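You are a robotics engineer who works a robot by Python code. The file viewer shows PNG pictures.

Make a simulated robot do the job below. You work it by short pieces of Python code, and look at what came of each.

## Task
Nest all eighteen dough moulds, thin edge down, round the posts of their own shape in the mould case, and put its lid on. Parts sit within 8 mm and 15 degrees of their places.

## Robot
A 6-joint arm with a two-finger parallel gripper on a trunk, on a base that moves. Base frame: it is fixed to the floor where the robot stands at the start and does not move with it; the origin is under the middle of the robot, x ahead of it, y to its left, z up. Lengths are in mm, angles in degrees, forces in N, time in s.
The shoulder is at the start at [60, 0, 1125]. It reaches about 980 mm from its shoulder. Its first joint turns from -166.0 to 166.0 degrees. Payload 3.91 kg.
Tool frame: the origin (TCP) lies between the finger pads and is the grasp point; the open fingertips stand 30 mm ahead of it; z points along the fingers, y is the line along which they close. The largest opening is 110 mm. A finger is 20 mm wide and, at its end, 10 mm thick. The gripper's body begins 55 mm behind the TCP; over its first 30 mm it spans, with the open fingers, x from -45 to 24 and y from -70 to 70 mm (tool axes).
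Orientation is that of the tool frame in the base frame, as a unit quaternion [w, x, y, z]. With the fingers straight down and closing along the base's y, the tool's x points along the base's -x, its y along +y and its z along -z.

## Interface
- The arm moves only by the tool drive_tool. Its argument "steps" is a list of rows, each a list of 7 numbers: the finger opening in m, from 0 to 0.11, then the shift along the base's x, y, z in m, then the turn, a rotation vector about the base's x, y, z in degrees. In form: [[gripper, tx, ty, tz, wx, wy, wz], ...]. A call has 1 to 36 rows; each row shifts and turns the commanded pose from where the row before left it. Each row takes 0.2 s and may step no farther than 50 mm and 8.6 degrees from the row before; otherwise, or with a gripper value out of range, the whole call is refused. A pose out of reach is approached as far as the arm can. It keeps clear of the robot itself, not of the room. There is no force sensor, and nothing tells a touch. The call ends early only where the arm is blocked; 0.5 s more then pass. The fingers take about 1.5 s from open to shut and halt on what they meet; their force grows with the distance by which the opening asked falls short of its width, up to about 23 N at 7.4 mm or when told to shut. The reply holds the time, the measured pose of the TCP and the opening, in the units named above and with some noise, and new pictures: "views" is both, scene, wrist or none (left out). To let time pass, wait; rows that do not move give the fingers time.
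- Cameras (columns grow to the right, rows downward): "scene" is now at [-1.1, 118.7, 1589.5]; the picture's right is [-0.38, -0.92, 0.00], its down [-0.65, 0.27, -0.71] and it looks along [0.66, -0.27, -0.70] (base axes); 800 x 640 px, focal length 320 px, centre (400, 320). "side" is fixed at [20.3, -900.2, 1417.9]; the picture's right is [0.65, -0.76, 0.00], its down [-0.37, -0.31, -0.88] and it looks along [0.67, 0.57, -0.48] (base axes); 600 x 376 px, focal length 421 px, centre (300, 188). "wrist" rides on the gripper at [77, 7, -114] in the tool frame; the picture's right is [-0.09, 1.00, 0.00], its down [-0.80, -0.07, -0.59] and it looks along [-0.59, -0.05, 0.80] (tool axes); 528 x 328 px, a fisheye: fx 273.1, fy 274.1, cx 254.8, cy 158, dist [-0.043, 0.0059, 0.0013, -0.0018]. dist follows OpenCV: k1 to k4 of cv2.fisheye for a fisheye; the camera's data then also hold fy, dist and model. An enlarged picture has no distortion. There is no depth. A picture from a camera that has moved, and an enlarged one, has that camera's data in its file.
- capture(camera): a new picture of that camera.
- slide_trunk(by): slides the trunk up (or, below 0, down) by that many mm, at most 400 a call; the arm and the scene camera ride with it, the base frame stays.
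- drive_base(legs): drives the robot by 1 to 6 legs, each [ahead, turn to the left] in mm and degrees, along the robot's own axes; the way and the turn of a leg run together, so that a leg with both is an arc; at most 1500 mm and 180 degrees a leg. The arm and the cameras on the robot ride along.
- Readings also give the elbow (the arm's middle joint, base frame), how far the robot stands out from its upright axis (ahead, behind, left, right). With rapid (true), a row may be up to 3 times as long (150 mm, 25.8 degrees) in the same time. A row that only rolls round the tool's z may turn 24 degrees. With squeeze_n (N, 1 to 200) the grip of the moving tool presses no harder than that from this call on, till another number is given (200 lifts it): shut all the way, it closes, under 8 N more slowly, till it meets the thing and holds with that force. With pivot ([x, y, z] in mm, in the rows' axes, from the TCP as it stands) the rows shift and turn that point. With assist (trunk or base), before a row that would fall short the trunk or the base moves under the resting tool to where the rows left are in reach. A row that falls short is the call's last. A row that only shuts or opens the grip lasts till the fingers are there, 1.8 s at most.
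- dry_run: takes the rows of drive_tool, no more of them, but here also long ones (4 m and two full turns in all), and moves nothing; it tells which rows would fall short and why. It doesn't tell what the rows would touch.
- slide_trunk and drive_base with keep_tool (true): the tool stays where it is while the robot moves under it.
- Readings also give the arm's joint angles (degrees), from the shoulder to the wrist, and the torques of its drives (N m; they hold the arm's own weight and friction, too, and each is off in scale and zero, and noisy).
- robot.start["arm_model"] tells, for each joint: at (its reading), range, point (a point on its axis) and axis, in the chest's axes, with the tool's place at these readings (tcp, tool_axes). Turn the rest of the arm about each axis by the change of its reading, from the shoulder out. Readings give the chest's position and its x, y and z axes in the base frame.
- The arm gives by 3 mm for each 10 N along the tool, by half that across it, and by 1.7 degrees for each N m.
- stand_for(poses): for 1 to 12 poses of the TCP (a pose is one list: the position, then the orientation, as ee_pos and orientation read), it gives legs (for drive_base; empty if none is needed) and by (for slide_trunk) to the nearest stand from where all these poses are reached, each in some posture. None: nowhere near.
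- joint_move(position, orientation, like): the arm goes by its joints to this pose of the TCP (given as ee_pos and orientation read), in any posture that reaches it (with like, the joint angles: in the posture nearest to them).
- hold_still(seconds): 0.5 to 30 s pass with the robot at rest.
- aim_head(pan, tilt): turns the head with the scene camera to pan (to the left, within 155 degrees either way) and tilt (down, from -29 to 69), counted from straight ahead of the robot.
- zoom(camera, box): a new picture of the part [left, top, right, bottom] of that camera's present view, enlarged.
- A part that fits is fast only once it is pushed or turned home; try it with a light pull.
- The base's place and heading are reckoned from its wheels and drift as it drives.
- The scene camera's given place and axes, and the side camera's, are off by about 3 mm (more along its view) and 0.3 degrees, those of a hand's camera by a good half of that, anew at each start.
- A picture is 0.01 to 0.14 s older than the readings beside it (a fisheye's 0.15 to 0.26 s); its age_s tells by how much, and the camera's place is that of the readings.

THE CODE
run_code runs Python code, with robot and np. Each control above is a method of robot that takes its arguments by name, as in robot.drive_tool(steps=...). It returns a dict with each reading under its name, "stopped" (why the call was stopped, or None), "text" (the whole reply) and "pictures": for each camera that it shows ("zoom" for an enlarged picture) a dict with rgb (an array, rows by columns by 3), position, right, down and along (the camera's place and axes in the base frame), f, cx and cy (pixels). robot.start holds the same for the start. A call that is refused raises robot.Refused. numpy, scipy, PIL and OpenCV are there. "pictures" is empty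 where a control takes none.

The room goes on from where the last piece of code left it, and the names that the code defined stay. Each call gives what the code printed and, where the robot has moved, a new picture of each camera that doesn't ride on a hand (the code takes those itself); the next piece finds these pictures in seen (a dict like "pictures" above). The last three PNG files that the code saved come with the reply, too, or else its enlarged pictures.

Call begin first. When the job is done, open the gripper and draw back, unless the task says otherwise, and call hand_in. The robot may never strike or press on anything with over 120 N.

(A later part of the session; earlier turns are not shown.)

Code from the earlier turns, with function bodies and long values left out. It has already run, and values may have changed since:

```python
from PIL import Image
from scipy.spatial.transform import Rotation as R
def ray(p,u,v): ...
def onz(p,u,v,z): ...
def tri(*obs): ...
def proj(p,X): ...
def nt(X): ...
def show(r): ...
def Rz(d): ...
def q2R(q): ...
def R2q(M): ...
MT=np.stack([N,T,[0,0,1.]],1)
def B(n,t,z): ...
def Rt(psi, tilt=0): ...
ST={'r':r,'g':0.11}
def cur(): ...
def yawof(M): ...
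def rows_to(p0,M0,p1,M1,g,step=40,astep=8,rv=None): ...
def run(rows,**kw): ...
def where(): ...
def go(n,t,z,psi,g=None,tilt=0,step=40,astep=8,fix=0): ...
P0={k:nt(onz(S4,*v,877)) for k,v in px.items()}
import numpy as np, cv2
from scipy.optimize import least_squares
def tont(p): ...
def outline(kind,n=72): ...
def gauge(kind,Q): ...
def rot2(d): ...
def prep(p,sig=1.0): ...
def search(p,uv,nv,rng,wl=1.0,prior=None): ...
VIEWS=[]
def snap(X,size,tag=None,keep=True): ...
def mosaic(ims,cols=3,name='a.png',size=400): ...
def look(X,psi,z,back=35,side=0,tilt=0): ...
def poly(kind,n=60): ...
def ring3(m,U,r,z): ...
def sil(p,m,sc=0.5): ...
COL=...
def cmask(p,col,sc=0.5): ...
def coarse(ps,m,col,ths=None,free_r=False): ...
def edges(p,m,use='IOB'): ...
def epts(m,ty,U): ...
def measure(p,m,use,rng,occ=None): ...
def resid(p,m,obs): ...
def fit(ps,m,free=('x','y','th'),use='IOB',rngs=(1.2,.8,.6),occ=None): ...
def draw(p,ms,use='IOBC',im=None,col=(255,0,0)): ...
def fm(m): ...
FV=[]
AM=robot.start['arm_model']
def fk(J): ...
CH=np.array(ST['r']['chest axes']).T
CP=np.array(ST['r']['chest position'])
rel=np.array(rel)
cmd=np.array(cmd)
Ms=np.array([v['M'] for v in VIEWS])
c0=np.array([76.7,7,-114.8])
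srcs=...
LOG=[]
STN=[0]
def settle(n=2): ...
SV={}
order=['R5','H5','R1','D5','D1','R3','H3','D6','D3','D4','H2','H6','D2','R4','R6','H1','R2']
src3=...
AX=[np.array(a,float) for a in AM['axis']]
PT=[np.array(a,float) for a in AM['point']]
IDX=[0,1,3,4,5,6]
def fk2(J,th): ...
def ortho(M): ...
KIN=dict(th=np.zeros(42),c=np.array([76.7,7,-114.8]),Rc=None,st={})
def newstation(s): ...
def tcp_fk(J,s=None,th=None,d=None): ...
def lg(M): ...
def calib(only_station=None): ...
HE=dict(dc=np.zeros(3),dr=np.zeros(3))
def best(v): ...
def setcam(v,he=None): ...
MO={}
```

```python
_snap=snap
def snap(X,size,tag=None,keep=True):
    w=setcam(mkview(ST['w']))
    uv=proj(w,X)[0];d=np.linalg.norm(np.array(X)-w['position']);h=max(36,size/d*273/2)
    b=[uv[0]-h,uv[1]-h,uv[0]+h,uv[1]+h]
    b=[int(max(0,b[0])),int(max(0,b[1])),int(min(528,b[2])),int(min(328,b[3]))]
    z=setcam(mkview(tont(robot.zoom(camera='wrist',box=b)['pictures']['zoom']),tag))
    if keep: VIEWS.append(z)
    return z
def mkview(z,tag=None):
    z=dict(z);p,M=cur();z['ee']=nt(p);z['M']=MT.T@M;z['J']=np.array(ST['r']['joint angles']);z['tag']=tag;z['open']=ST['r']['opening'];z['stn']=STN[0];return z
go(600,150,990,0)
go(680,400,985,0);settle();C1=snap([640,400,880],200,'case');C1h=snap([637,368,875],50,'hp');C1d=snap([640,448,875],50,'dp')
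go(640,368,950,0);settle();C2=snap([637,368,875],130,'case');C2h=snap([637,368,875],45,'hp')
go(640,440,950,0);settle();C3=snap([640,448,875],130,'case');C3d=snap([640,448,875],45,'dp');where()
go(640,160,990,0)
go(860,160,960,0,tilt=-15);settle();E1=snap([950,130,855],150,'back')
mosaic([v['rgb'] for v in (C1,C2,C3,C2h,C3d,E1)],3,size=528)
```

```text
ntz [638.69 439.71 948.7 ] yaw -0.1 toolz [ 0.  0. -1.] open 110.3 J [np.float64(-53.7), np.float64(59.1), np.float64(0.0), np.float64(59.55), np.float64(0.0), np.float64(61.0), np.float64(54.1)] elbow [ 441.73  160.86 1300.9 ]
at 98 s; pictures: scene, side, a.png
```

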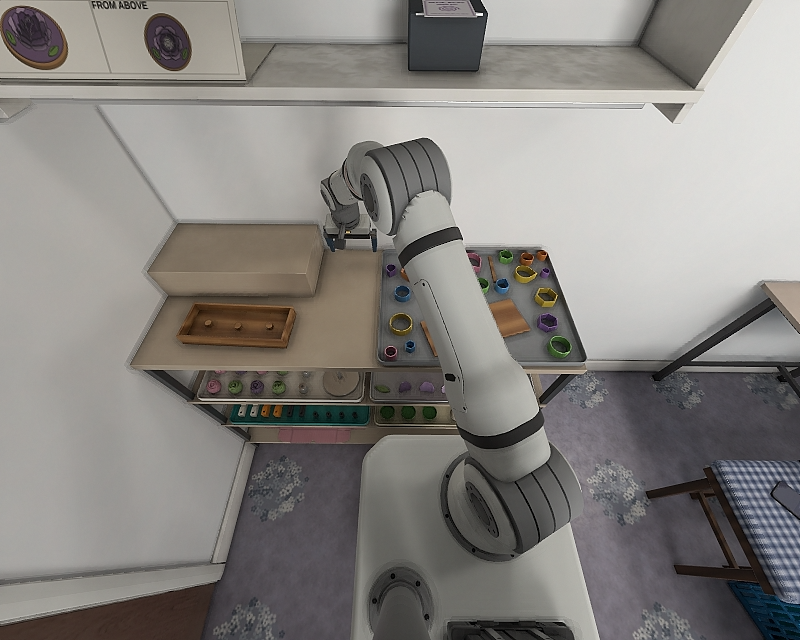

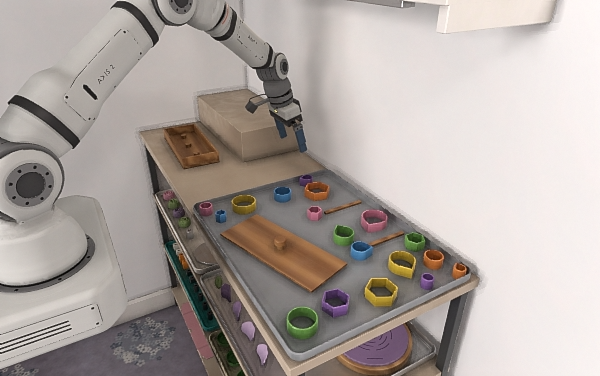

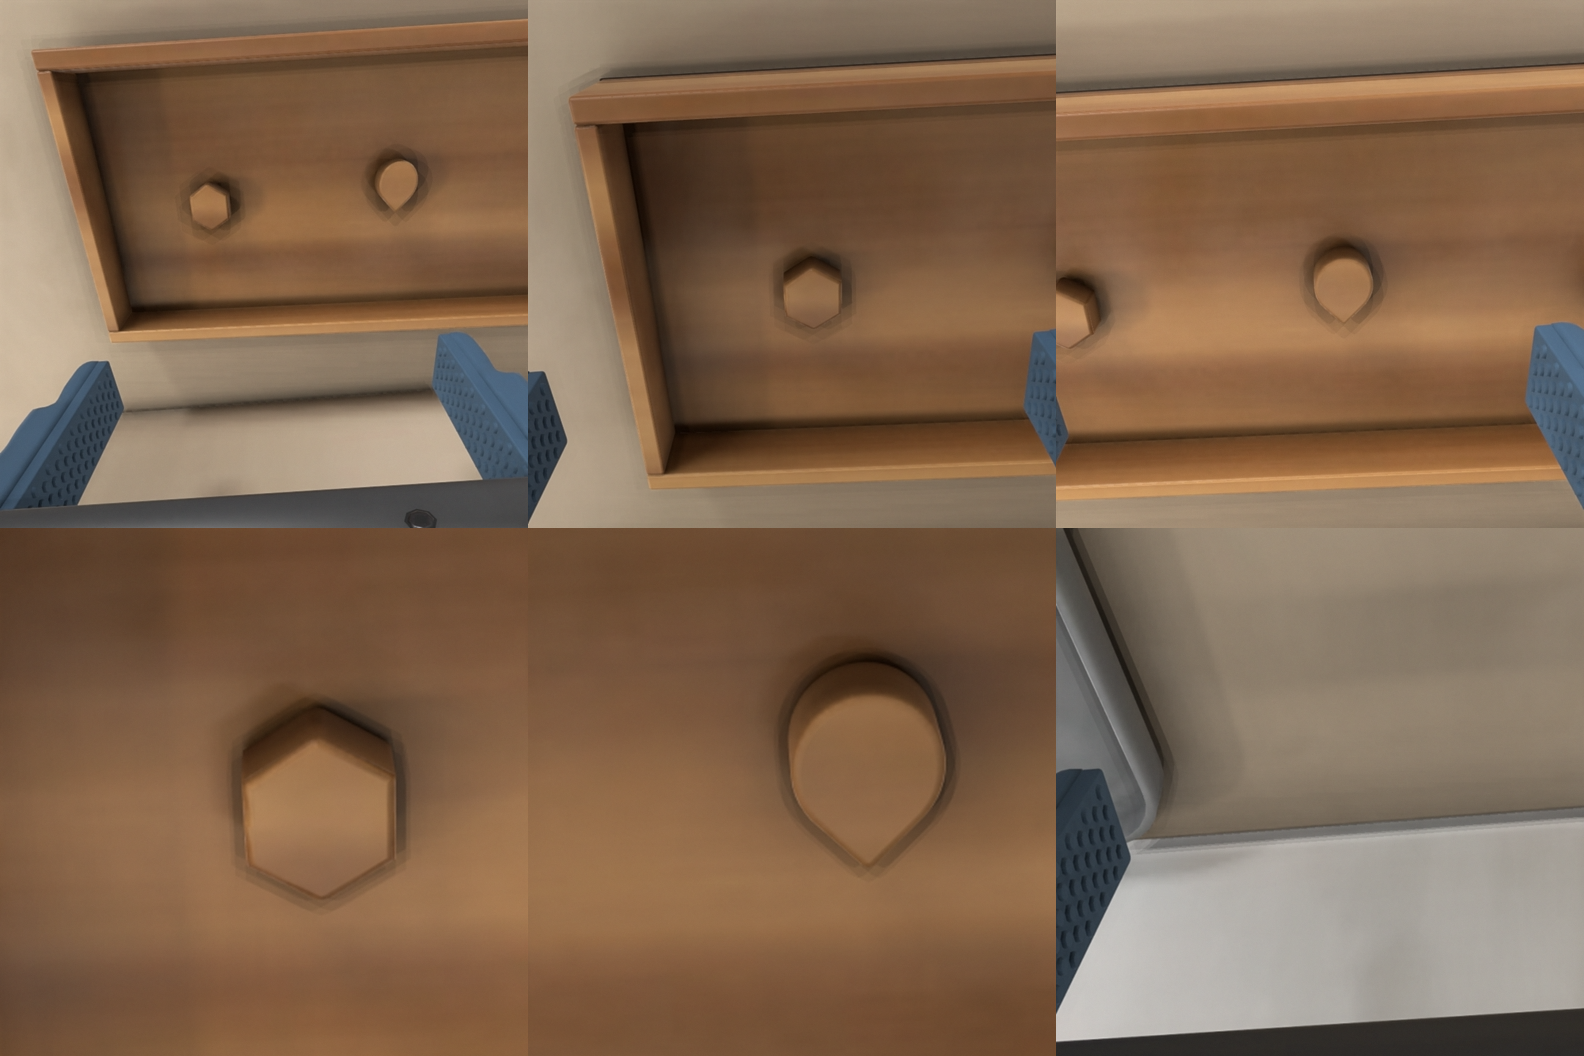

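```python
print('outer top FR',tri((C1,32,50),(C2,42,98)))
print('inner top FR',tri((C1,51,71),(C2,68,125)))
print('inner top BR',tri((C1,119,331),(C2,136,475)))
print('outer top BR',tri((C1,111,343),(C2,123,490)))
print('floor BR',tri((C1,133,309),(C2,148,427)))
print('floor FR~',onz(C2,96,124,860))
print('hex post tip',tri((C1,211,229),(C2,286,328),(C2h,322,898-528),(C3,1069-1056,347)))
print('drop tip',tri((C1,396,209),(C3,288,320),(C3d,868-528,865-528)))
print('back edge',onz(E1,100,836-528,851),onz(E1,520,808-528,851))
print('box bottom',onz(C1,125,411,851),onz(C1,430,392,851))
print('case front inner',onz(C3,5,139,889),onz(C3,520,114,889),'back',onz(C3,5,485,889),onz(C3,520,465,889))
# joint fit of shape on the hexagon views, with hand-eye correction
calib()
HV=[setcam(v) for v in VIEWS[:12]]
m=dict(MO['H4'],h=22.5,dib=1.0,dob=0.)
for it in range(3):
    O=[measure(p,m,'IOBC',(1.2,.8,.5)[it]) for p in HV]
    if it==0: O=[measure(p,dict(fit([p],m,use='IO')),'IOBC',.8) for p in HV];x=np.zeros(3+2+36+9);x[:3]=0
    else: O=[measure(p,m,'IOBC',.5) for p in HVc]
    keys=['x','y','z','th','ro','ri','h','dib','dob']
    def build(x):
        he=dict(dc=np.r_[x[3:5],0],dr=x[:3]);vs=[]
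        for i,v in enumerate(HV):
            q=setcam(dict(v),he);q['position']=q['position']+x[5+3*i:8+3*i];vs.append(q)
        return vs,dict(m0_,**{k:m0_[k]+x[41+j] for j,k in enumerate(keys)})
    if it==0: m0_=dict(m)
    def f(x):
        vs,q=build(x);return np.concatenate([resid(p,q,o)/.3 for p,o in zip(vs,O)]+[x[:3]/3,x[3:5]/1.5,x[5:41]/.3])
    s=least_squares(f,x,loss='soft_l1',f_scale=1,max_nfev=15);x=s.x;HVc,m=build(x)
    print(x[:5],x[5:41].reshape(-1,3).std(0),fm(m))
mosaic([draw(v,[m]) for v in HVc[:2]],2,size=700)
```

```text
outer top FR (array([582.28, 321.54, 884.87]), [0.18, 0.18])
inner top FR (array([588.45, 325.72, 883.74]), [0.11, 0.11])
inner top BR (array([687.81, 322.86, 887.2 ]), [0.22, 0.22])
outer top BR (array([693.64, 317.22, 886.95]), [0.02, 0.02])
floor BR (array([687.68, 322.65, 858.35]), [0.09, 0.09])
floor FR~ [592.02 326.78 860.  ]
hex post tip (array([648.72, 373.44, 872.89]), [0.16, 0.13, 0.05, 0.08])
drop tip (array([647.49, 456.3 , 874.08]), [0.04, 0.43, 0.41])
back edge [960.01  69.06 851.  ] [961.42 206.1  851.  ]
box bottom [755.52 297.08 851.  ] [758.03 489.23 851.  ]
case front inner [590.09 392.63 889.  ] [595.54 510.34 889.  ] back [687.87 363.75 889.  ] [695.12 525.67 889.  ]
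[ 1.23 -0.81  0.89  0.31  0.5 ] [0.22 0.29 0.22] k=H x=660.87 y=-376.96 z=877.52 th=47.06 ro=22.58 ri=20.27 h=19.71 res=0.03 n=120 dib=0.26 dob=0.32
[ 0.38 -1.04  0.64  0.5   0.57] [0.23 0.28 0.21] k=H x=660.88 y=-376.97 z=877.49 th=47.05 ro=22.59 ri=20.28 h=19.47 res=0.03 n=120 dib=0.20 dob=0.29
[-0.89 -1.22  0.42  0.76  0.65] [0.25 0.27 0.21] k=H x=660.89 y=-376.96 z=877.55 th=47.07 ro=22.59 ri=20.28 h=19.18 res=0.03 n=120 dib=0.13 dob=0.21
at 98 s; pictures: a.png
```

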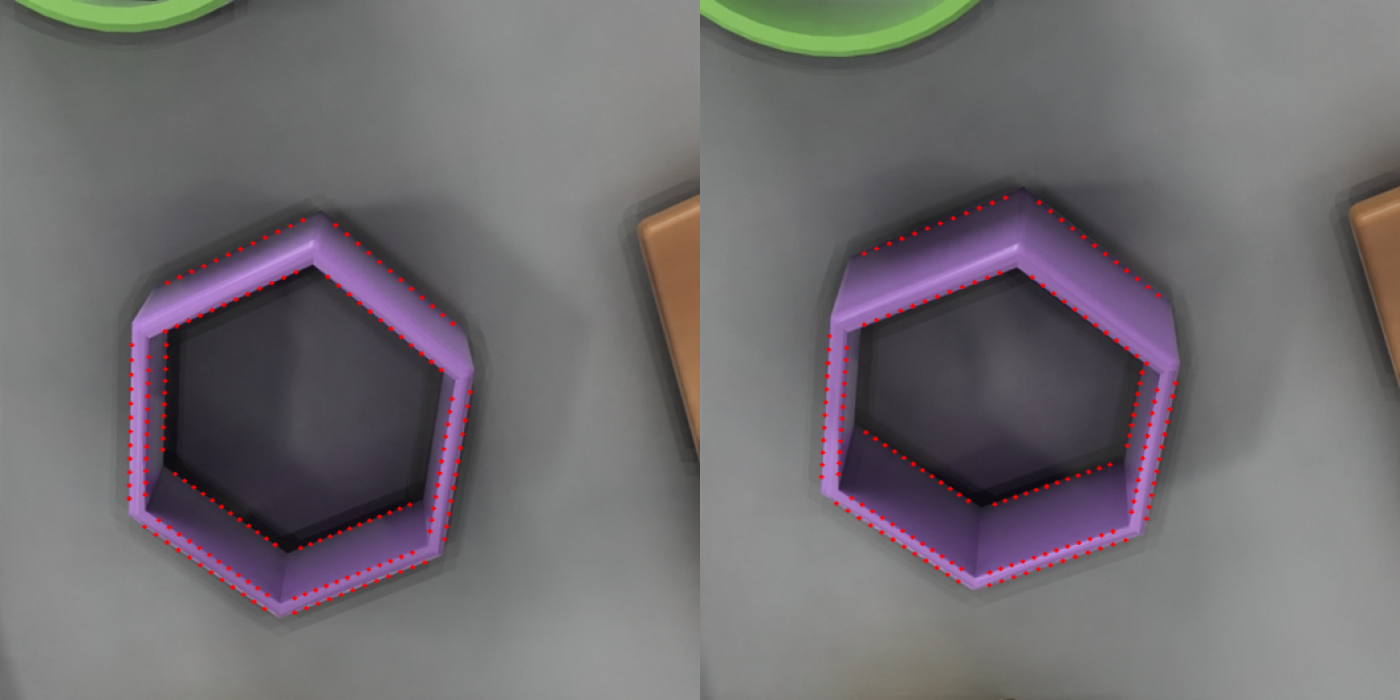

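```python
HE['dc']=np.array([.5,.55,0]);HE['dr']=np.array([.3,-1.0,.6])
go(700,160,990,0);go(640,374,950,-2.6);settle()
def now():
    p,Q=tcp_fk(ST['r']['joint angles']);return p,Q
def att(Q):
    y=Q[:,1];return np.degrees(np.array([Q[0,2],Q[1,2],np.arctan2(-y[0],y[1])]))
def mv(d,g=None,rv=(0,0,0),n=1):
    if g is None: g=ST['g']
    ST['g']=g
    d=MT@np.array(d,float)/1000/n;rv=MT@np.array(rv,float)/n
    return run([[g]+list(map(float,d))+list(map(float,rv))]*n)
def rep(s):
    settle();p,Q=now();print(s,p,att(Q),'ee',nt(cur()[0])-p,'tq',ST['r']['joint torques'])
rep('start')
for i in range(2):
    mv([0,0,-20],n=4);rep('down');mv([0,0,20],n=4);rep('up  ')
mv([0,0,-10],n=2);rep('down10')
for d in ([.5,0,0],[.5,0,0],[.5,0,0],[-1,0,0],[0,.5,0],[0,.5,0],[0,-1,0],[0,-1,0],[0,0,-5],[0,0,-5]):
    mv(d);rep(str(d))
fl=setcam(mkview(tont(robot.zoom(camera='wrist',box=[70,90,190,210])['pictures']['zoom'])))
fr=setcam(mkview(tont(robot.zoom(camera='wrist',box=[320,80,440,200])['pictures']['zoom'])))
mosaic([fl['rgb'],fr['rgb']],2,size=528)
```

```text
start [639.61 374.5  950.96] [-0.1  -0.03 -2.55] ee [-0.91  0.03 -0.16] tq [-0.32, -28.5, -0.16, -7.82, -0.17, 0.21, 0.07]
down [641.02 374.39 930.99] [-0.07  0.01 -2.65] ee [-0.93  0.43 -0.69] tq [-0.33, -28.71, -0.12, -7.62, -0.16, 0.21, 0.06]
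up   [640.95 374.33 950.93] [-0.1  -0.03 -2.55] ee [-0.49  0.64 -0.13] tq [-0.33, -28.41, -0.19, -7.77, -0.16, 0.19, 0.08]
down [641.34 372.99 929.87] [-0.16 -0.11 -2.65] ee [-0.98  0.55  1.43] tq [-0.39, -28.51, -0.17, -7.58, -0.17, 0.16, 0.07]
up   [642.06 373.88 950.93] [-0.04  0.05 -2.65] ee [-1.12  0.95 -0.93] tq [-0.45, -28.44, -0.19, -7.79, -0.17, 0.18, 0.08]
down10 [640.54 373.82 940.14] [-0.1  -0.03 -2.55] ee [-0.65 -0.45  0.26] tq [-0.36, -28.49, -0.19, -7.71, -0.15, 0.19, 0.07]
[0.5, 0, 0] [640.98 374.36 940.69] [-0.04  0.05 -2.55] ee [-0.91 -0.92 -0.59] tq [-0.37, -28.58, -0.2, -7.7, -0.14, 0.18, 0.07]
[0.5, 0, 0] [642.09 373.91 940.65] [-0.1  -0.03 -2.55] ee [-0.44  0.43  0.15] tq [-0.37, -28.55, -0.22, -7.6, -0.17, 0.16, 0.08]
[0.5, 0, 0] [642.09 373.91 940.65] [-0.1  -0.03 -2.55] ee [-0.44  0.43  0.15] tq [-0.37, -28.56, -0.23, -7.71, -0.2, 0.17, 0.08]
[-1, 0, 0] [642.09 373.91 940.65] [-0.1  -0.03 -2.55] ee [-0.4   0.34  0.15] tq [-0.37, -28.56, -0.15, -7.72, -0.17, 0.19, 0.08]
[0, 0.5, 0] [642.09 373.91 940.65] [-0.1  -0.03 -2.55] ee [-0.4   0.34  0.15] tq [-0.28, -28.74, -0.13, -7.72, -0.18, 0.18, 0.04]
[0, 0.5, 0] [642.79 374.75 940.02] [-0.1  -0.03 -2.65] ee [-1.48 -0.32 -0.72] tq [-0.41, -28.62, -0.19, -7.66, -0.19, 0.18, 0.08]
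[0, -1, 0] [642.31 374.17 941.2 ] [-0.1  -0.03 -2.55] ee [-0.41 -0.48  0.2 ] tq [-0.35, -28.53, -0.13, -7.74, -0.18, 0.2, 0.06]
[0, -1, 0] [642.63 372.76 940.67] [-0.13 -0.07 -2.65] ee [-0.19  0.05 -0.27] tq [-0.45, -28.54, -0.16, -7.71, -0.17, 0.17, 0.06]
[0, 0, -5] [642.84 373.01 935.53] [-0.1  -0.03 -2.55] ee [-0.45 -0.63 -0.13] tq [-0.41, -28.57, -0.17, -7.69, -0.19, 0.2, 0.08]
[0, 0, -5] [641.78 373.52 931.56] [-0.1  -0.03 -2.55] ee [-0.58 -0.52 -1.56] tq [-0.35, -28.48, -0.18, -7.64, -0.16, 0.18, 0.07]
at 128 s; pictures: scene, side, a.png
```

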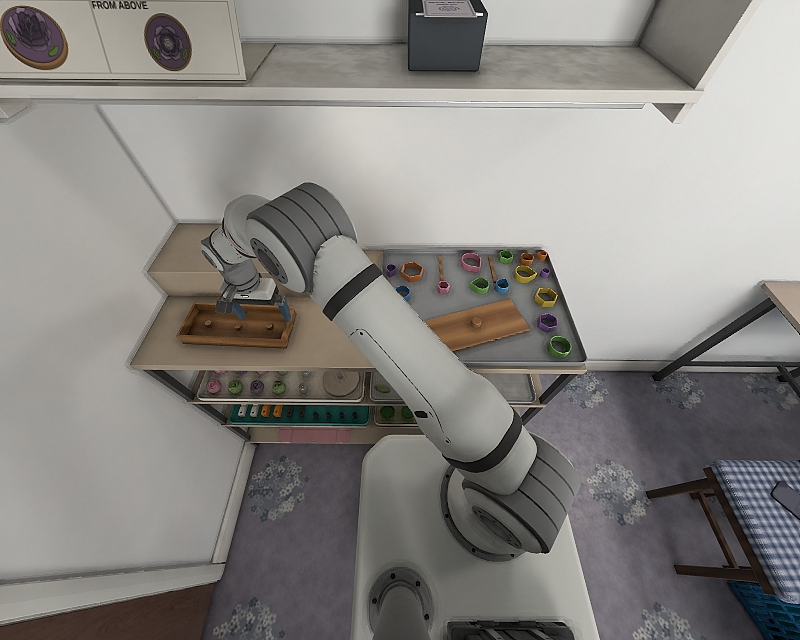

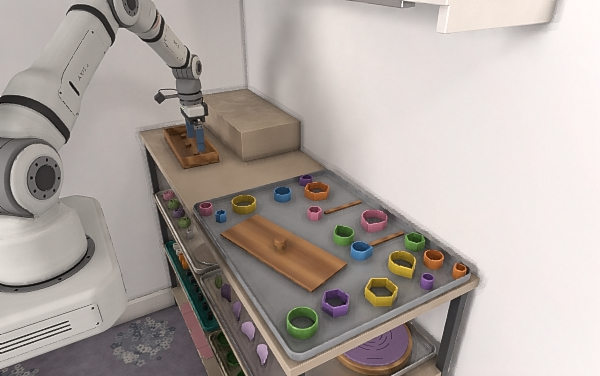

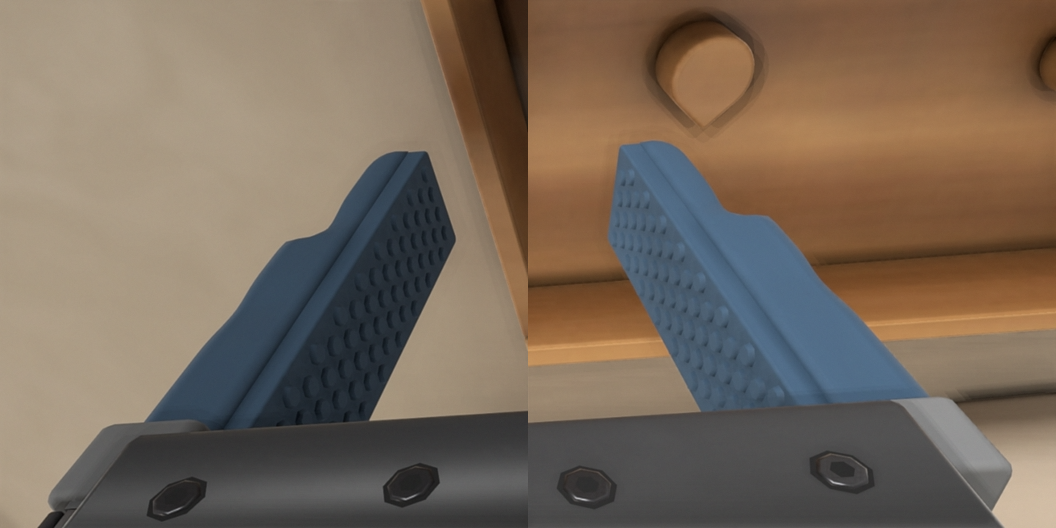

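```python
def infl(v,u,vv,y):
    o,d=ray(v,u,vv);o=v['tM'].T@(o-v['tp']);d=v['tM'].T@d;return o+d*(y-o[1])/d[1]
print('L',infl(fl,427,151,-55),infl(fl,456,238,-55),'R',infl(fr,621-528,145,55),infl(fr,609-528,238,55))
def infx(v,u,vv,x):
    o,d=ray(v,u,vv);o=v['tM'].T@(o-v['tp']);d=v['tM'].T@d;return o+d*(x-o[0])/d[0]
for uv in [(621,145),(660,143),(688,160),(722,210),(768,217),(820,275),(925,397)]: print(infx(fr,uv[0]-528,uv[1],10))
for v in (C1h,C2h,C1d,C3d,C2,C3): setcam(v)
PH=fit([C2h],dict(k='H',x=639.6,y=373.9,z=873.5,th=-2.6,ro=8.2,ri=5.,h=14.,ch=.2),use='ON',rngs=(1.5,1,.6))
PH=fit([C2h,C1h],PH,free=('x','y','th','ro'),use='ON',rngs=(1,.6,.4));print(fm(PH))
PD=fit([C3d],dict(k='D',x=636.3,y=456.8,z=873.5,th=-2.6,ro=8.2,ri=5.,h=14.,ch=.2),use='ON',rngs=(1.5,1,.6))
PD=fit([C3d,C1d],PD,free=('x','y','th','ro'),use='ON',rngs=(1,.6,.4));print(fm(PD))
mosaic([draw(C2h,[PH],'ONB'),draw(C1h,[PH],'ONB'),draw(C3d,[PD],'ONB'),draw(C1d,[PD],'ONB')],4,size=400)
def rep(s):
    settle(1);p,Q=now();v=snap([PH['x'],PH['y'],873],40,keep=False)
    m=fit([v],PH,free=('x','y'),use='ON',rngs=(1.5,.8,.5))
    true=v['tp']+[PH['x']-m['x'],PH['y']-m['y'],0]
    print('%-14s'%s,'cmd',CM,'vis',true[:2]-CM[:2],'fk',p-CM,'ee',v['ee']-CM,'res %.2f'%m['res'])
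CM=now()[0].copy()
rep('start')
for d in ([0,0,10],[0,0,-10],[0,0,10],[0,0,-10],[0,0,10],[0,0,-10],[1,0,0],[1,0,0],[1,0,0],[-1,0,0],[-1,0,0],[-1,0,0],[0,1,0],[0,1,0],[0,-1,0],[0,-1,0],[0,0,10],[0,0,-10]):
    mv(d,n=2);CM=CM+d;rep(str(d))
```

```text
L [ 10.2  -55.    27.88] [ -8.59 -55.    27.86] R [10.97 55.   25.79] [-7.79 55.   25.8 ]
[10.   55.69 27.85]
[10.   62.36 27.36]
[10.   64.68 19.86]
[10.   63.74  2.09]
[10.   69.33 -1.05]
[ 10.    69.46 -17.32]
[ 10.    69.22 -42.55]
k=H x=638.34 y=374.19 z=873.50 th=-2.14 ro=7.89 ri=5.00 h=14.00 ch=0.20 res=0.07 n=118
k=D x=636.15 y=456.91 z=873.50 th=-9.39 ro=8.19 ri=5.00 h=14.00 ch=0.20 res=0.08 n=110
start          cmd [641.78 373.52 931.56] vis [0.02 0.25] fk [0. 0. 0.] ee [-0.58 -0.52 -1.66] res 0.04
[0, 0, 10]     cmd [641.78 373.52 941.56] vis [0.35 0.24] fk [ 0.1   0.12 -1.46] ee [ 0.08  1.43 -1.46] res 0.07
[0, 0, -10]    cmd [641.78 373.52 931.56] vis [-0.76 -0.42] fk [-0.45 -0.54 -1.09] ee [-1.01 -1.11  0.04] res 0.05
[0, 0, 10]     cmd [641.78 373.52 941.56] vis [ 0.03 -0.26] fk [ 0.74 -0.9  -0.87] ee [-0.64  0.2  -0.96] res 0.06
[0, 0, -10]    cmd [641.78 373.52 931.56] vis [-0.48  0.05] fk [-0.45 -0.54 -1.09] ee [-0.07 -0.76 -1.86] res 0.08
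[0, 0, 10]     cmd [641.78 373.52 941.56] vis [-0.41  0.06] fk [-0.14 -0.17 -0.87] ee [-0.76 -0.05 -1.86] res 0.05
[0, 0, -10]    cmd [641.78 373.52 931.56] vis [-0.47 -0.29] fk [-0.9  -1.09 -1.63] ee [-1.44 -0.52 -1.46] res 0.07
[1, 0, 0]      cmd [642.78 373.52 931.56] vis [-0.66 -0.16] fk [ 0.12 -0.44 -1.14] ee [-1.76 -0.91 -1.66] res 0.12
[1, 0, 0]      cmd [643.78 373.52 931.56] vis [-0.54 -0.18] fk [ 0.46 -0.62 -1.2 ] ee [-0.64 -0.01 -2.46] res 0.08
[1, 0, 0]      cmd [644.78 373.52 931.56] vis [-0.17 -0.08] fk [-0.31 -0.34 -1.24] ee [-0.49  0.63 -1.46] res 0.06
[-1, 0, 0]     cmd [643.78 373.52 931.56] vis [-0.28 -0.05] fk [ 0.68 -0.35 -0.65] ee [-0.23 -0.82 -2.66] res 0.06
[-1, 0, 0]     cmd [642.78 373.52 931.56] vis [0.09 0.13] fk [ 0.13 -0.43 -1.74] ee [-1.11 -0.35 -1.26] res 0.06
[-1, 0, 0]     cmd [641.78 373.52 931.56] vis [-0.77  0.15] fk [ 0.01  0.01 -0.55] ee [-0.73 -0.69 -1.86] res 0.04
[0, 1, 0]      cmd [641.78 374.52 931.56] vis [-0.42 -0.26] fk [ 0.01 -0.99 -1.14] ee [-0.12 -1.03 -0.66] res 0.05
[0, 1, 0]      cmd [641.78 375.52 931.56] vis [ 0.05 -0.16] fk [-0.18 -0.42 -1.79] ee [-0.37 -0.52 -2.26] res 0.09
[0, -1, 0]     cmd [641.78 374.52 931.56] vis [-0.02 -0.14] fk [ 0.24 -0.72 -0.6 ] ee [-1.18 -1.64 -0.96] res 0.06
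[0, -1, 0]     cmd [641.78 373.52 931.56] vis [ 0.01 -0.09] fk [-0.22 -0.27 -0.55] ee [ 0.08 -0.6  -1.46] res 0.04
[0, 0, 10]     cmd [641.78 373.52 941.56] vis [ 0.42 -0.01] fk [ 0.98 -0.61 -1.46] ee [ 0.03 -1.89 -1.86] res 0.08
[0, 0, -10]    cmd [641.78 373.52 931.56] vis [0.09 0.43] fk [-0.44 -0.53 -1.68] ee [-0.07  0.1  -2.46] res 0.12
at 149 s; pictures: scene, side, a.png
```

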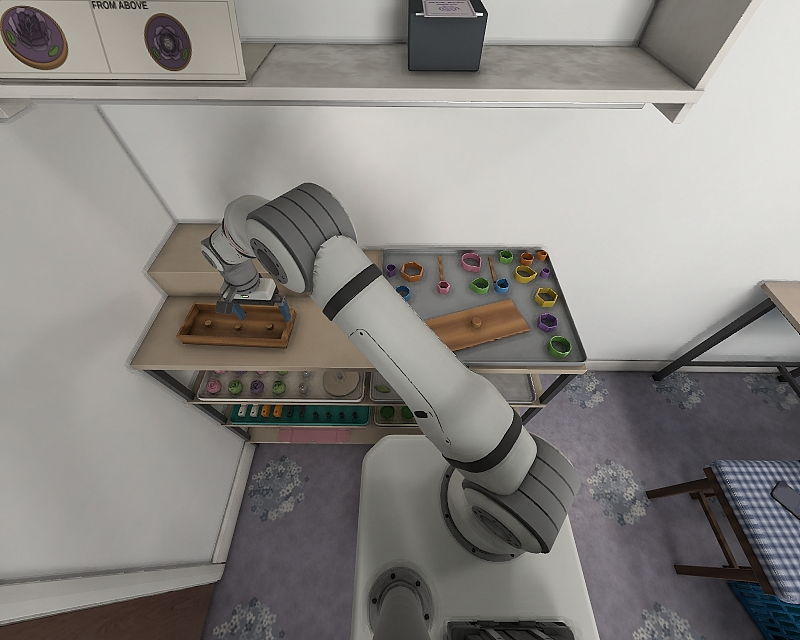

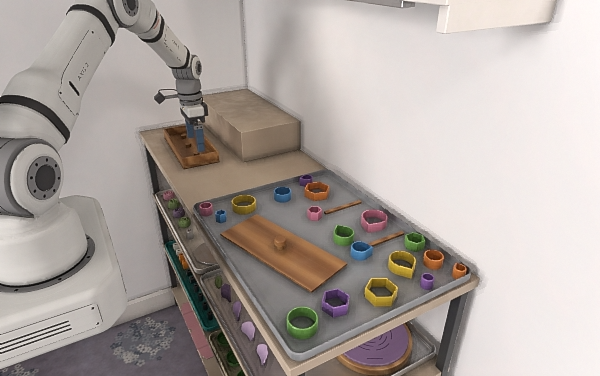

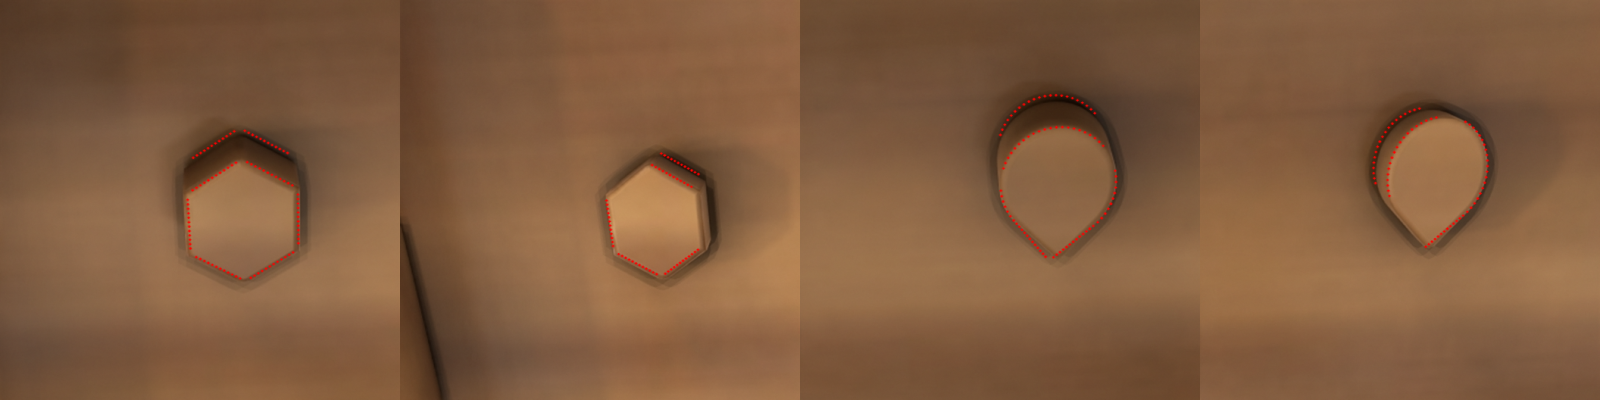

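```python
for k in ('D1','H3','R3','D6','R1','D2','H1'):
    v=setcam(SV[k][0]);m=fit([v],dict(MO[k],h=22.),use='IO');m=fit([v],m,free=('h',),use='B',rngs=(1.2,.8,.5));m2=fit([v],dict(m,dib=1.),free=('dib',),use='C',rngs=(1.2,.8,.5)) if k!='D1' else m
    print(k,'h %.2f'%m['h'],'dib',m2.get('dib'))
src4=r'''
def RO(k): return 11.8+3.6*(int(k[1])-1)
def RI(k): return 9.53+3.6*(int(k[1])-1)
def QT(psi,tilt=0): return MT.T@Rt(psi,tilt)
def cpose(): return CMD['p'].copy(),QT(CMD['psi'],CMD['tilt'])
def crows(p,psi,tilt,g,step,astep,S):
    p=np.array(p,float);d=p-S['p'];a=np.array([psi-S['psi'],tilt-S['tilt']])
    n=int(max(1,np.ceil(np.linalg.norm(d)/step),np.ceil(np.linalg.norm(a)/astep)));rows=[]
    for i in range(n):
        A=Rt(S['psi']+a[0]*i/n,S['tilt']+a[1]*i/n);Bm=Rt(S['psi']+a[0]*(i+1)/n,S['tilt']+a[1]*(i+1)/n)
        rows.append([float(g)]+list(map(float,MT@d/n/1000))+list(map(float,R.from_matrix(Bm@A.T).as_rotvec(degrees=True))))
    return rows
def cgo(p=None,psi=None,tilt=None,g=None,step=40,astep=8,dz=None,z=None,**kw):
    p=CMD['p'].copy() if p is None else np.array(p,float)
    if dz is not None: p[2]+=dz
    if z is not None: p[2]=z
    psi=CMD['psi'] if psi is None else psi;tilt=CMD['tilt'] if tilt is None else tilt
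    g=ST['g'] if g is None else g;ST['g']=g
    rows=crows(p,psi,tilt,g,step,astep,CMD)
    r=run(rows,**kw);CMD.update(p=p,psi=psi,tilt=tilt)
    e=nt(cur()[0])-p
    if np.linalg.norm(e)>4: print('OFF',e,r['text']);raise RuntimeError('off')
    return r
def grip(mm,**kw):
    ST['g']=mm/1000;r=run([[ST['g'],0,0,0,0,0,0]],**kw);return r['opening']
def best(v):
    p,Q=tcp_fk(v['J'],v.get('stn',0))
    if 'cp' in v: return .5*p+.2*v['ee']+.3*v['cp'],Q
    return .78*p+.22*v['ee'],Q
def mkview(z,tag=None):
    z=dict(z);p,M=cur();z['ee']=nt(p);z['M']=MT.T@M;z['J']=np.array(ST['r']['joint angles']);z['tag']=tag;z['open']=ST['r']['opening'];z['stn']=STN[0];z['cp']=CMD['p'].copy();return z
ERR=[]
def st(n=1):
    settle(n);p,Q=now();e=.7*p+.3*nt(cur()[0])-CMD['p'];ERR.append(np.r_[e,np.degrees(lg(Q@cpose()[1].T))]);return ERR[-1]
def model(k,**kw): return dict(dict(k=k[0],x=0.,y=0.,z=877.4,th=0.,ro=RO(k),ri=RI(k),h=22.,dib=1.),**kw)
def see(m,size=None,free=('x','y','th'),use='IO',rngs=(2,1.2,.7,.5),occ=None):
    v=snap([m['x'],m['y'],m['z']-5],size or 2.9*m['ro']+22,keep=False)
    return fit([v],m,free=free,use=use,rngs=rngs,occ=occ),v
HELD={}
def held_model(tp,tQ):
    c=tp+tQ@HELD['c'];A=tQ@HELD['A'];th=np.degrees(np.arctan2(A[1,0],A[0,0]));rv=np.degrees(lg(A@Rz(th).T))
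    return model(HELD['k'],x=c[0],y=c[1],z=c[2],th=th,sx=rv[0],sy=rv[1])
def set_held(k,m,tp,tQ):
    A=R.from_rotvec([m.get('sx',0),m.get('sy',0),0],degrees=True).as_matrix()@Rz(m['th'])
    HELD.update(k=k,c=tQ.T@(np.array([m['x'],m['y'],m['z']])-tp),A=tQ.T@A)
def inhand(rngs=(2,1.2,.7,.5),update=True):
    w=setcam(mkview(ST['w']));m0=held_model(w['tp'],w['tM'])
    m,v=see(m0,free=('x','y','th'),use='I',rngs=rngs)
    m=fit([v],m,free=('x','y','z','th'),use='IO',rngs=(.7,.5))
    mt=fit([v],m,free=('x','y','z','th','sx','sy'),use='IOB',rngs=(1.,.6,.5))
    d=np.array([m[a]-m0[a] for a in('x','y','z','th')])
    if update: set_held(HELD['k'],m,v['tp'],v['tM'])
    return m,mt,v,d
def wrap(a,per=360): return (a+per/2)%per-per/2
def approach(k,psi,tilt=0,depth=12,margin=7):
    m=MO[k];tz=QT(psi,tilt)[:,2]
    cgo(z=max(CMD['p'][2],950))
    tgt=lambda m:np.array([m['x'],m['y'],m['z']])-tz*(30-depth)
    p=tgt(m)-tz*38
    cgo([p[0],p[1],CMD['p'][2]],psi,tilt,g=(2*m['ro']+2*margin)/1000);cgo(p);st()
    m2,v=see(m);print(k,'seen shift',np.array([m2[a]-m[a] for a in('x','y','th')]),'res %.2f n %d'%(m2['res'],m2['n']))
    MO[k]=m2;ST['tgt']=tgt(m2);ST['tz']=tz;return v
def take(k,force=15,lift=45):
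    cgo(ST['tgt']-ST['tz']*20,step=20);cgo(ST['tgt'],step=7);e=st()
    w=setcam(mkview(ST['w']));set_held(k,MO[k],w['tp'],w['tM'])
    o=grip(0,squeeze_n=force);settle(1);o=ST['r']['opening']
    cgo(dz=8,step=4);cgo(dz=lift-8,step=20);st()
    m,mt,v,d=inhand()
    print(k,'err at grasp',e,'opening',o,'width %.1f'%(2*RO(k)),'in-hand c',HELD['c'],'moved',d,'res %.2f'%m['res'],'tilt %.1f %.1f'%(mt['sx'],mt['sy']))
    return m,v
'''
exec(src4)
CMD=dict(p=np.array([641.5,373.05,930.2]),psi=-2.6,tilt=0.)
for k in MO:
    v=setcam(SV[k][0]) if k in SV else setcam(VIEWS[0])
    MO[k]=fit([v],model(k,x=MO[k]['x'],y=MO[k]['y'],th=wrap(MO[k]['th'])),use='IO')
cgo(z=960);print(st())
v=approach('H1',MO['H1']['th']);print(ERR[-1])
mosaic([draw(v,[MO['H1']]),ST['w']['rgb']],2,size=528)
```

```text
D1 h 22.26 dib None
H3 h 21.75 dib 1.1393302258895135
R3 h 22.22 dib 1.6212936264001532
D6 h 22.16 dib 1.4703836417388352
R1 h 22.29 dib 1.3463883897887101
D2 h 22.44 dib 1.4374253219056712
H1 h 22.11 dib 1.1060754819641014
[ 0.29 -0.74 -0.11 -0.03  0.1  -0.05]
H1 seen shift [-0.23 -0.24  0.1 ] res 0.03 n 120
[ 0.89 -0.76  0.32  0.22  0.18  0.01]
at 155 s; pictures: scene, side, a.png
```

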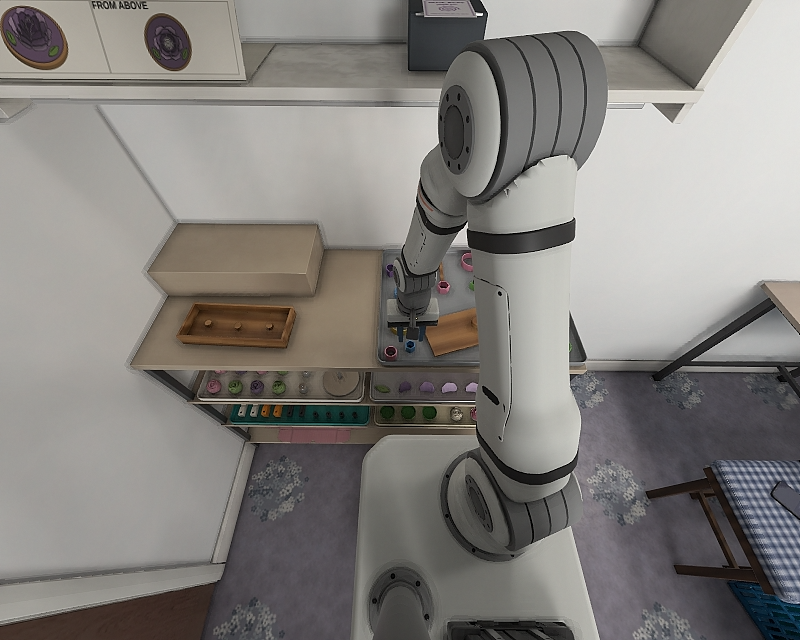

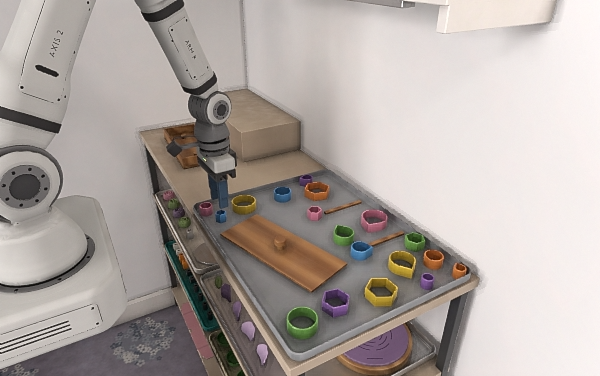

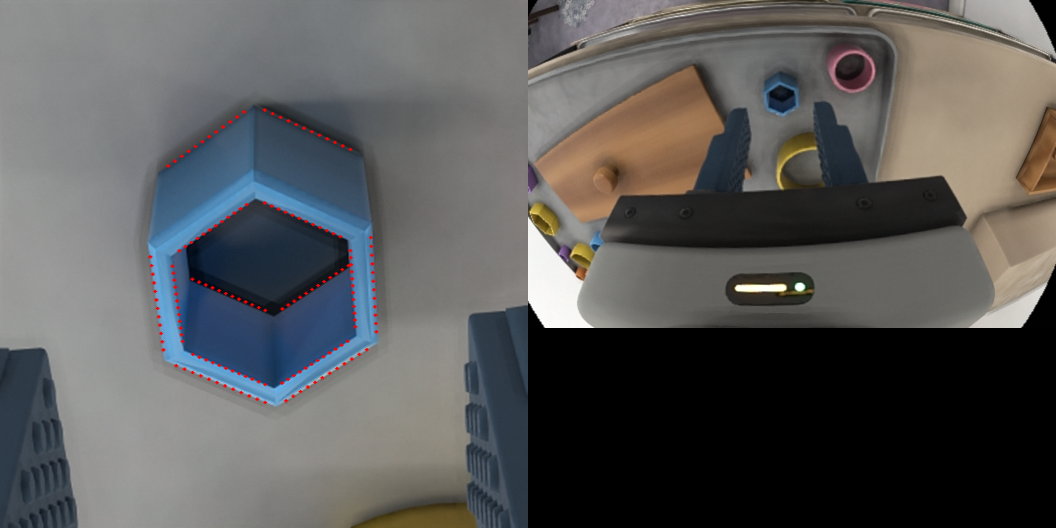

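```python
CMD['p']+=np.array([.4,-.5,0])
m,v=take('H1')
mosaic([draw(v,[m]),ST['w']['rgb']],2,size=528)
```

```text
H1 err at grasp [-0.49  0.76 -0.38  0.19  0.28 -0.  ] opening 23.2 width 23.6 in-hand c [-0.39  0.19 18.46] moved [-0.06  0.8  -0.72 -0.17] res 0.05 tilt -0.0 -0.3
at 160 s; pictures: scene, side, a.png
```

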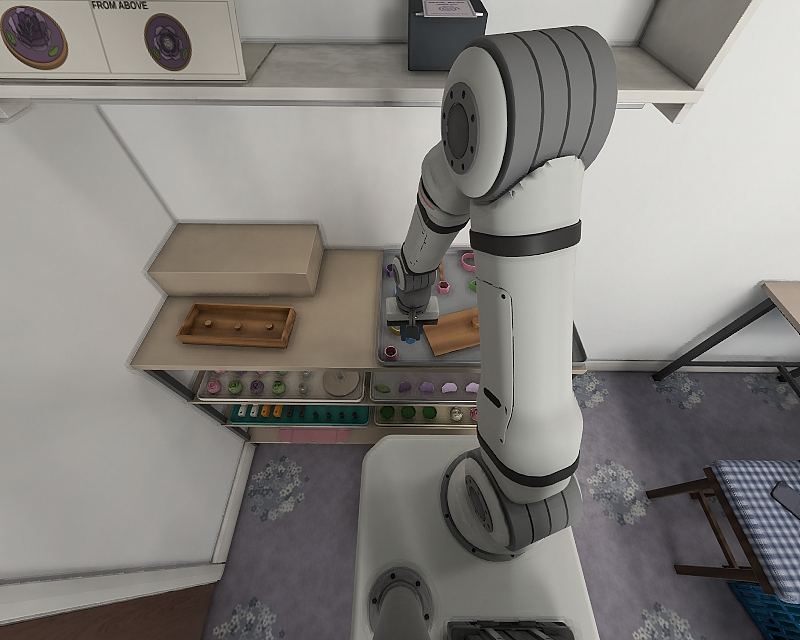

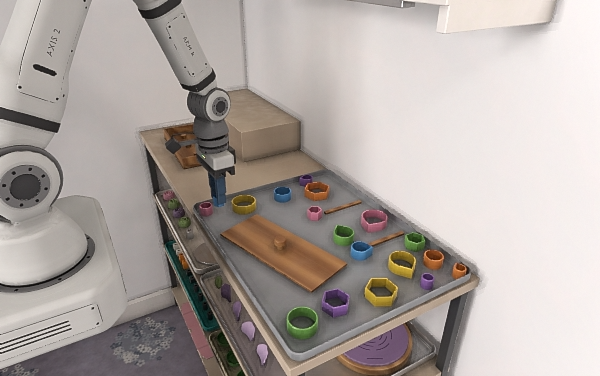

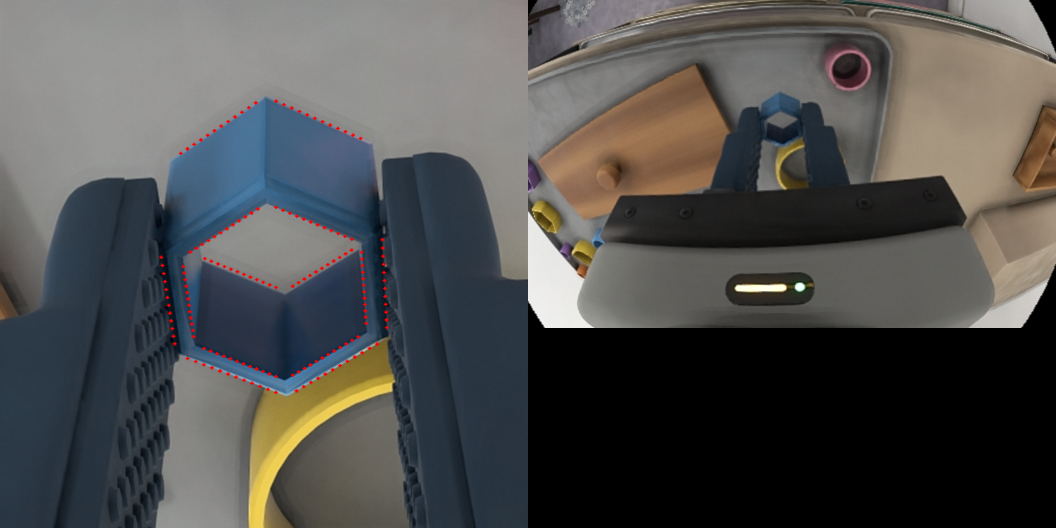

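```python
src5=r'''
def occ_hand(p,X,ty,pad=.6):
    cam=p['position'];o=np.zeros(len(X),bool)
    if HELD:
        h=held_model(p['tp'],p['tM'])
        for z in np.linspace(h['z']-h['h'],h['z'],23):
            f=(z-X[:,2])/(cam[2]-X[:,2]);Q=X[:,:2]+(cam[:2]-X[:,:2])*f[:,None]
            g=gauge(h['k'],(Q-[h['x'],h['y']])@rot2(h['th']))
            ri=h['ri']+1.3*max(0,1-(z-h['z']+h['h'])/3)
            o|=(f>0)&(g>ri-pad)&(g<h['ro']+pad)
    Xt=(X-p['tp'])@p['tM'];ct=p['tM'].T@(cam-p['tp']);hw=p['open']/2
    for z in np.linspace(-55,30,44):
        f=(z-Xt[:,2])/(ct[2]-Xt[:,2]);Q=Xt+(ct-Xt)*f[:,None]
        o|=(f>0)&(np.abs(Q[:,0])<11)&(np.abs(Q[:,1])>hw-.7)&(np.abs(Q[:,1])<hw+(11 if z>2 else 16))
    return o
NEST={}   # shape -> model of the outermost thing in place
POST={}
def usefor(m): return 'ON' if m['ro']<9 else 'I'
def see_nest(sh,rngs=(1.2,.8,.5),free=('x','y')):
    m0=NEST[sh]
    v=snap([m0['x'],m0['y'],m0['z']],2.9*m0['ro']+30,keep=False)
    m=fit([v],m0,free=free,use=usefor(m0),rngs=rngs,occ=occ_hand)
    return m,v
def aim(sh,m):
    """where the held mould's centre should go: near the inner one, leaning to the post"""
    c=np.array([m['x'],m['y']]);d=np.array([POST[sh]['x']-NEST[sh]['x'],POST[sh]['y']-NEST[sh]['y']])*.5
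    if np.linalg.norm(d)>.4: d*=.4/np.linalg.norm(d)
    dth=np.clip(wrap(POST[sh]['th']-m['th'],60 if sh=='H' else 360),-1,1)
    return c+d,m['th']+dth
def goal(sh,m,tp,tQ,zb):
    """commanded position that puts the held mould's bottom at zb over the nest m"""
    h=held_model(tp,tQ);c,th=aim(sh,m);b=ring3(h,np.zeros((1,2)),0,h['z']-h['h'])[0]
    return CMD['p']+np.r_[c,zb]-b, wrap(th-h['th'],60 if sh=='H' else 360) if sh!='R' else 0.
def carry(sh,psi,tilt=None,via=True):
    tilt=CMD['tilt'] if tilt is None else tilt
    m=NEST[sh];cgo(z=max(CMD['p'][2],962));z=CMD['p'][2]
    Q=QT(psi,tilt);h=held_model(np.zeros(3),Q)
    if sh!='R':
        psi+=wrap(aim(sh,m)[1]-h['th'],60 if sh=='H' else 360);Q=QT(psi,tilt);h=held_model(np.zeros(3),Q)
    off=rot2(psi)@np.array([min(50,m['ro']+h['ro']-6),0])
    p=np.array([m['x']-h['x']+off[0],m['y']-h['y']+off[1],898+22.2-h['z']+4])
    if via and CMD['p'][0]>700 and CMD['p'][1]<200:
        cgo([680,max(CMD['p'][1],min(150,CMD['p'][1]+300)),z],psi,tilt)
    cgo([p[0],p[1],z],psi,tilt);cgo(p,step=20);e=st()
    hm,mt,v0,d=inhand(rngs=(1,.7,.5))
    m2,v=see_nest(sh,rngs=(1.5,1,.6,.5) if m['ro']>9 else (1.5,1,.6))
    print('carry: err',e,'in-hand moved',d,'tilt %.1f %.1f'%(mt['sx'],mt['sy']),'| nest shift %.2f %.2f res %.2f n %d'%(m2['x']-m['x'],m2['y']-m['y'],m2['res'],m2['n']))
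    g,dth=goal(sh,m2,v['tp'],v['tM'],m['z']+3)
    cgo([g[0],g[1],CMD['p'][2]],CMD['psi']+dth,step=15);cgo(g,step=8)
    return draw(v,[m2],usefor(m))
def hover(sh):
    e=st();hm,mt,v0,d=inhand(rngs=(.8,.5));m=NEST[sh]
    try: m2,v=see_nest(sh)
    except Exception as ex: print('no view',ex);m2=dict(m,res=9,n=0);v=v0
    g,dth=goal(sh,m2,v['tp'],v['tM'],m['z']+3)
    print('hover: err',e,'in-hand moved',d,'| nest shift %.2f %.2f res %.2f n %d'%(m2['x']-m['x'],m2['y']-m['y'],m2['res'],m2['n']),'correction',g-CMD['p'],'%.2f'%dth)
    ST['corr']=g-CMD['p'];ST['m2']=m2
    im=np.ascontiguousarray(v['rgb']).copy()
    for ty,U,Nn in edges(v,m2,usefor(m)):
        X=epts(m2,ty,U);X=X[~occ_hand(v,X,ty)]
        if len(X):
            for u,w in proj(v,X): cv2.circle(im,(int((u-.5)*16),int((w-.5)*16)),18,(255,0,0),-1,cv2.LINE_AA,4)
    return im
'''
exec(src5)
for k in MO: MO[k]['h']=22.2;MO[k]['dib']=1.3
def model(k,**kw): return dict(dict(k=k[0],x=0.,y=0.,z=877.4,th=0.,ro=RO(k),ri=RI(k),h=22.2,dib=1.3),**kw)
POST['H']=dict(PH,th=-2.5);NEST['H']=dict(POST['H'])
POST['D']=dict(PD,th=-2.5);NEST['D']=dict(POST['D'])
i1=carry('H',-2.5);i2=hover('H')
mosaic([i1,i2],2,size=528)
```

```text
carry: err [-0.07  0.51 -0.39  0.28  0.15  0.01] in-hand moved [ 0.07 -0.02 -0.04  0.1 ] tilt 0.2 -0.0 | nest shift 0.38 -0.98 res 0.16 n 60
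hover: err [0.11 0.28 0.4  0.34 0.08 0.1 ] in-hand moved [ 0.06 -0.01 -0.1   0.09] | nest shift 0.64 -0.31 res 0.02 n 18 correction [ 0.    0.79 -0.48] -0.18
at 167 s; pictures: scene, side, a.png
```

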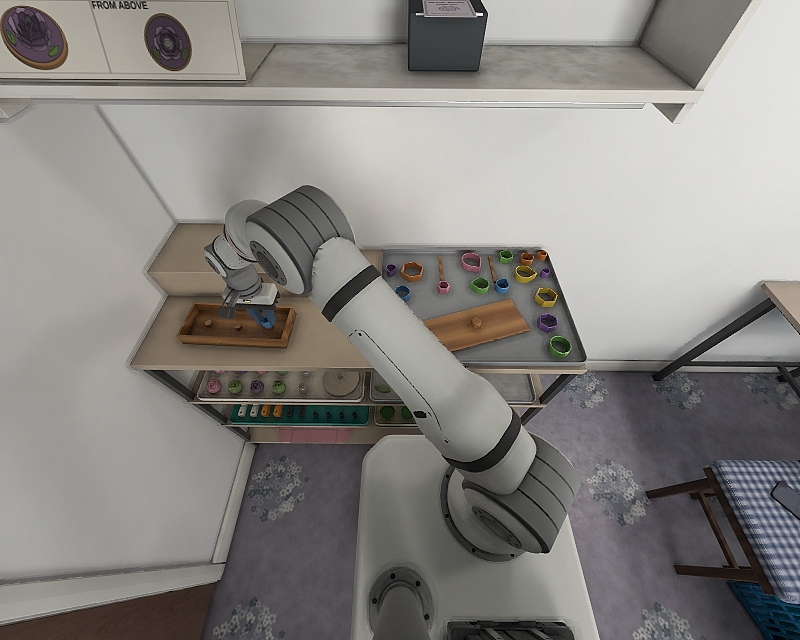

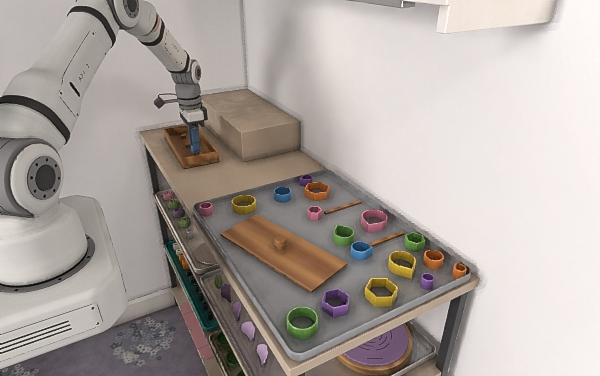

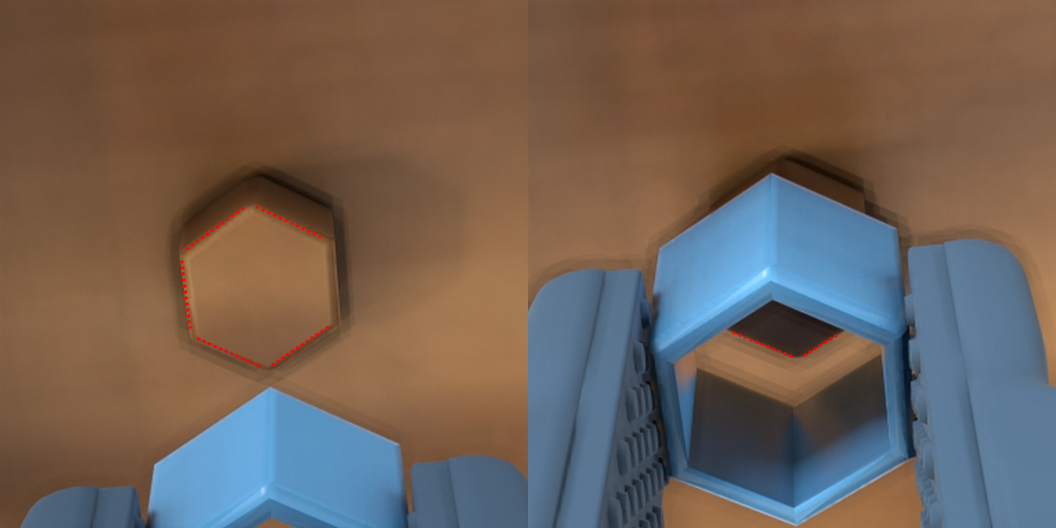

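```python
src6=r'''
FLOOR=[859.5]
def bottom():
    h=held_model(*cpose());return h['z']-h['h']
def lower(zb,step=2.5):
    cgo(dz=zb-bottom(),step=step);e=st();hm,mt,v,d=inhand(rngs=(1.2,.8,.5),update=False)
    print('lower to %.1f: err'%zb,e,'slip',d,'tilt %.1f %.1f'%(mt['sx'],mt['sy']),'tq',ST['r']['joint torques'][1:4:2])
    ok=abs(d[2])<.7 and e[2]<1.5 and np.hypot(d[0],d[1])<.8
    return ok,draw(v,[hm],'IO')
def release(sh,extra=8):
    k=HELD['k'];h=held_model(*cpose());grip(2*RO(k)+extra);settle(1);HELD.clear()
    cgo(dz=16,step=5);cgo(dz=20,step=20)
    d=rot2(CMD['psi'])@np.array([12,0]);cgo(CMD['p']+[d[0],d[1],0],g=min(.11,(2*RO(k)+24)/1000));st()
    m0=model(k,x=h['x'],y=h['y'],th=h['th'],z=FLOOR[0]+22.2)
    m,v=see(m0,use='I',rngs=(1.2,.8,.5),occ=occ_hand);mz=fit([v],m,free=('x','y','z','th'),use='IO',rngs=(.7,.5),occ=occ_hand)
    mt=fit([v],mz,free=('x','y','z','th','sx','sy') if 0 else ('x','y','z','th'),use='I',rngs=(.5,),occ=occ_hand)
    P=POST[sh];Pn=NEST[sh]
    print(k,'placed: from post %.2f %.2f, from inner %.2f %.2f, turn %.1f, top z %.1f (%.1f) res %.2f'%(m['x']-P['x'],m['y']-P['y'],m['x']-Pn['x'],m['y']-Pn['y'],wrap(m['th']-P['th'],60 if sh=='H' else 360) if sh!='R' else 0,mz['z'],mt['z'],m['res']))
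    NEST[sh]=m;MO[k]=m;return draw(v,[m],'I')
'''
exec(src6)
cgo(CMD['p']+[0,.7,0])
ok,i1=lower(869.5);ims=[i1]
if ok:
    ok,i2=lower(861);ims.append(i2)
mosaic(ims,2,size=528);print(ok)
```

```text
lower to 869.5: err [-0.71  0.82 -0.37  0.27  0.14  0.09] slip [ 0.02  0.   -0.02 -0.11] tilt 0.2 0.1 tq [-28.96, -7.45]
lower to 861.0: err [-0.28  0.25 -0.69  0.26  0.14  0.19] slip [ 0.09  0.   -0.13 -0.  ] tilt 0.2 0.1 tq [-28.56, -7.02]
True
at 172 s; pictures: scene, side, a.png
```

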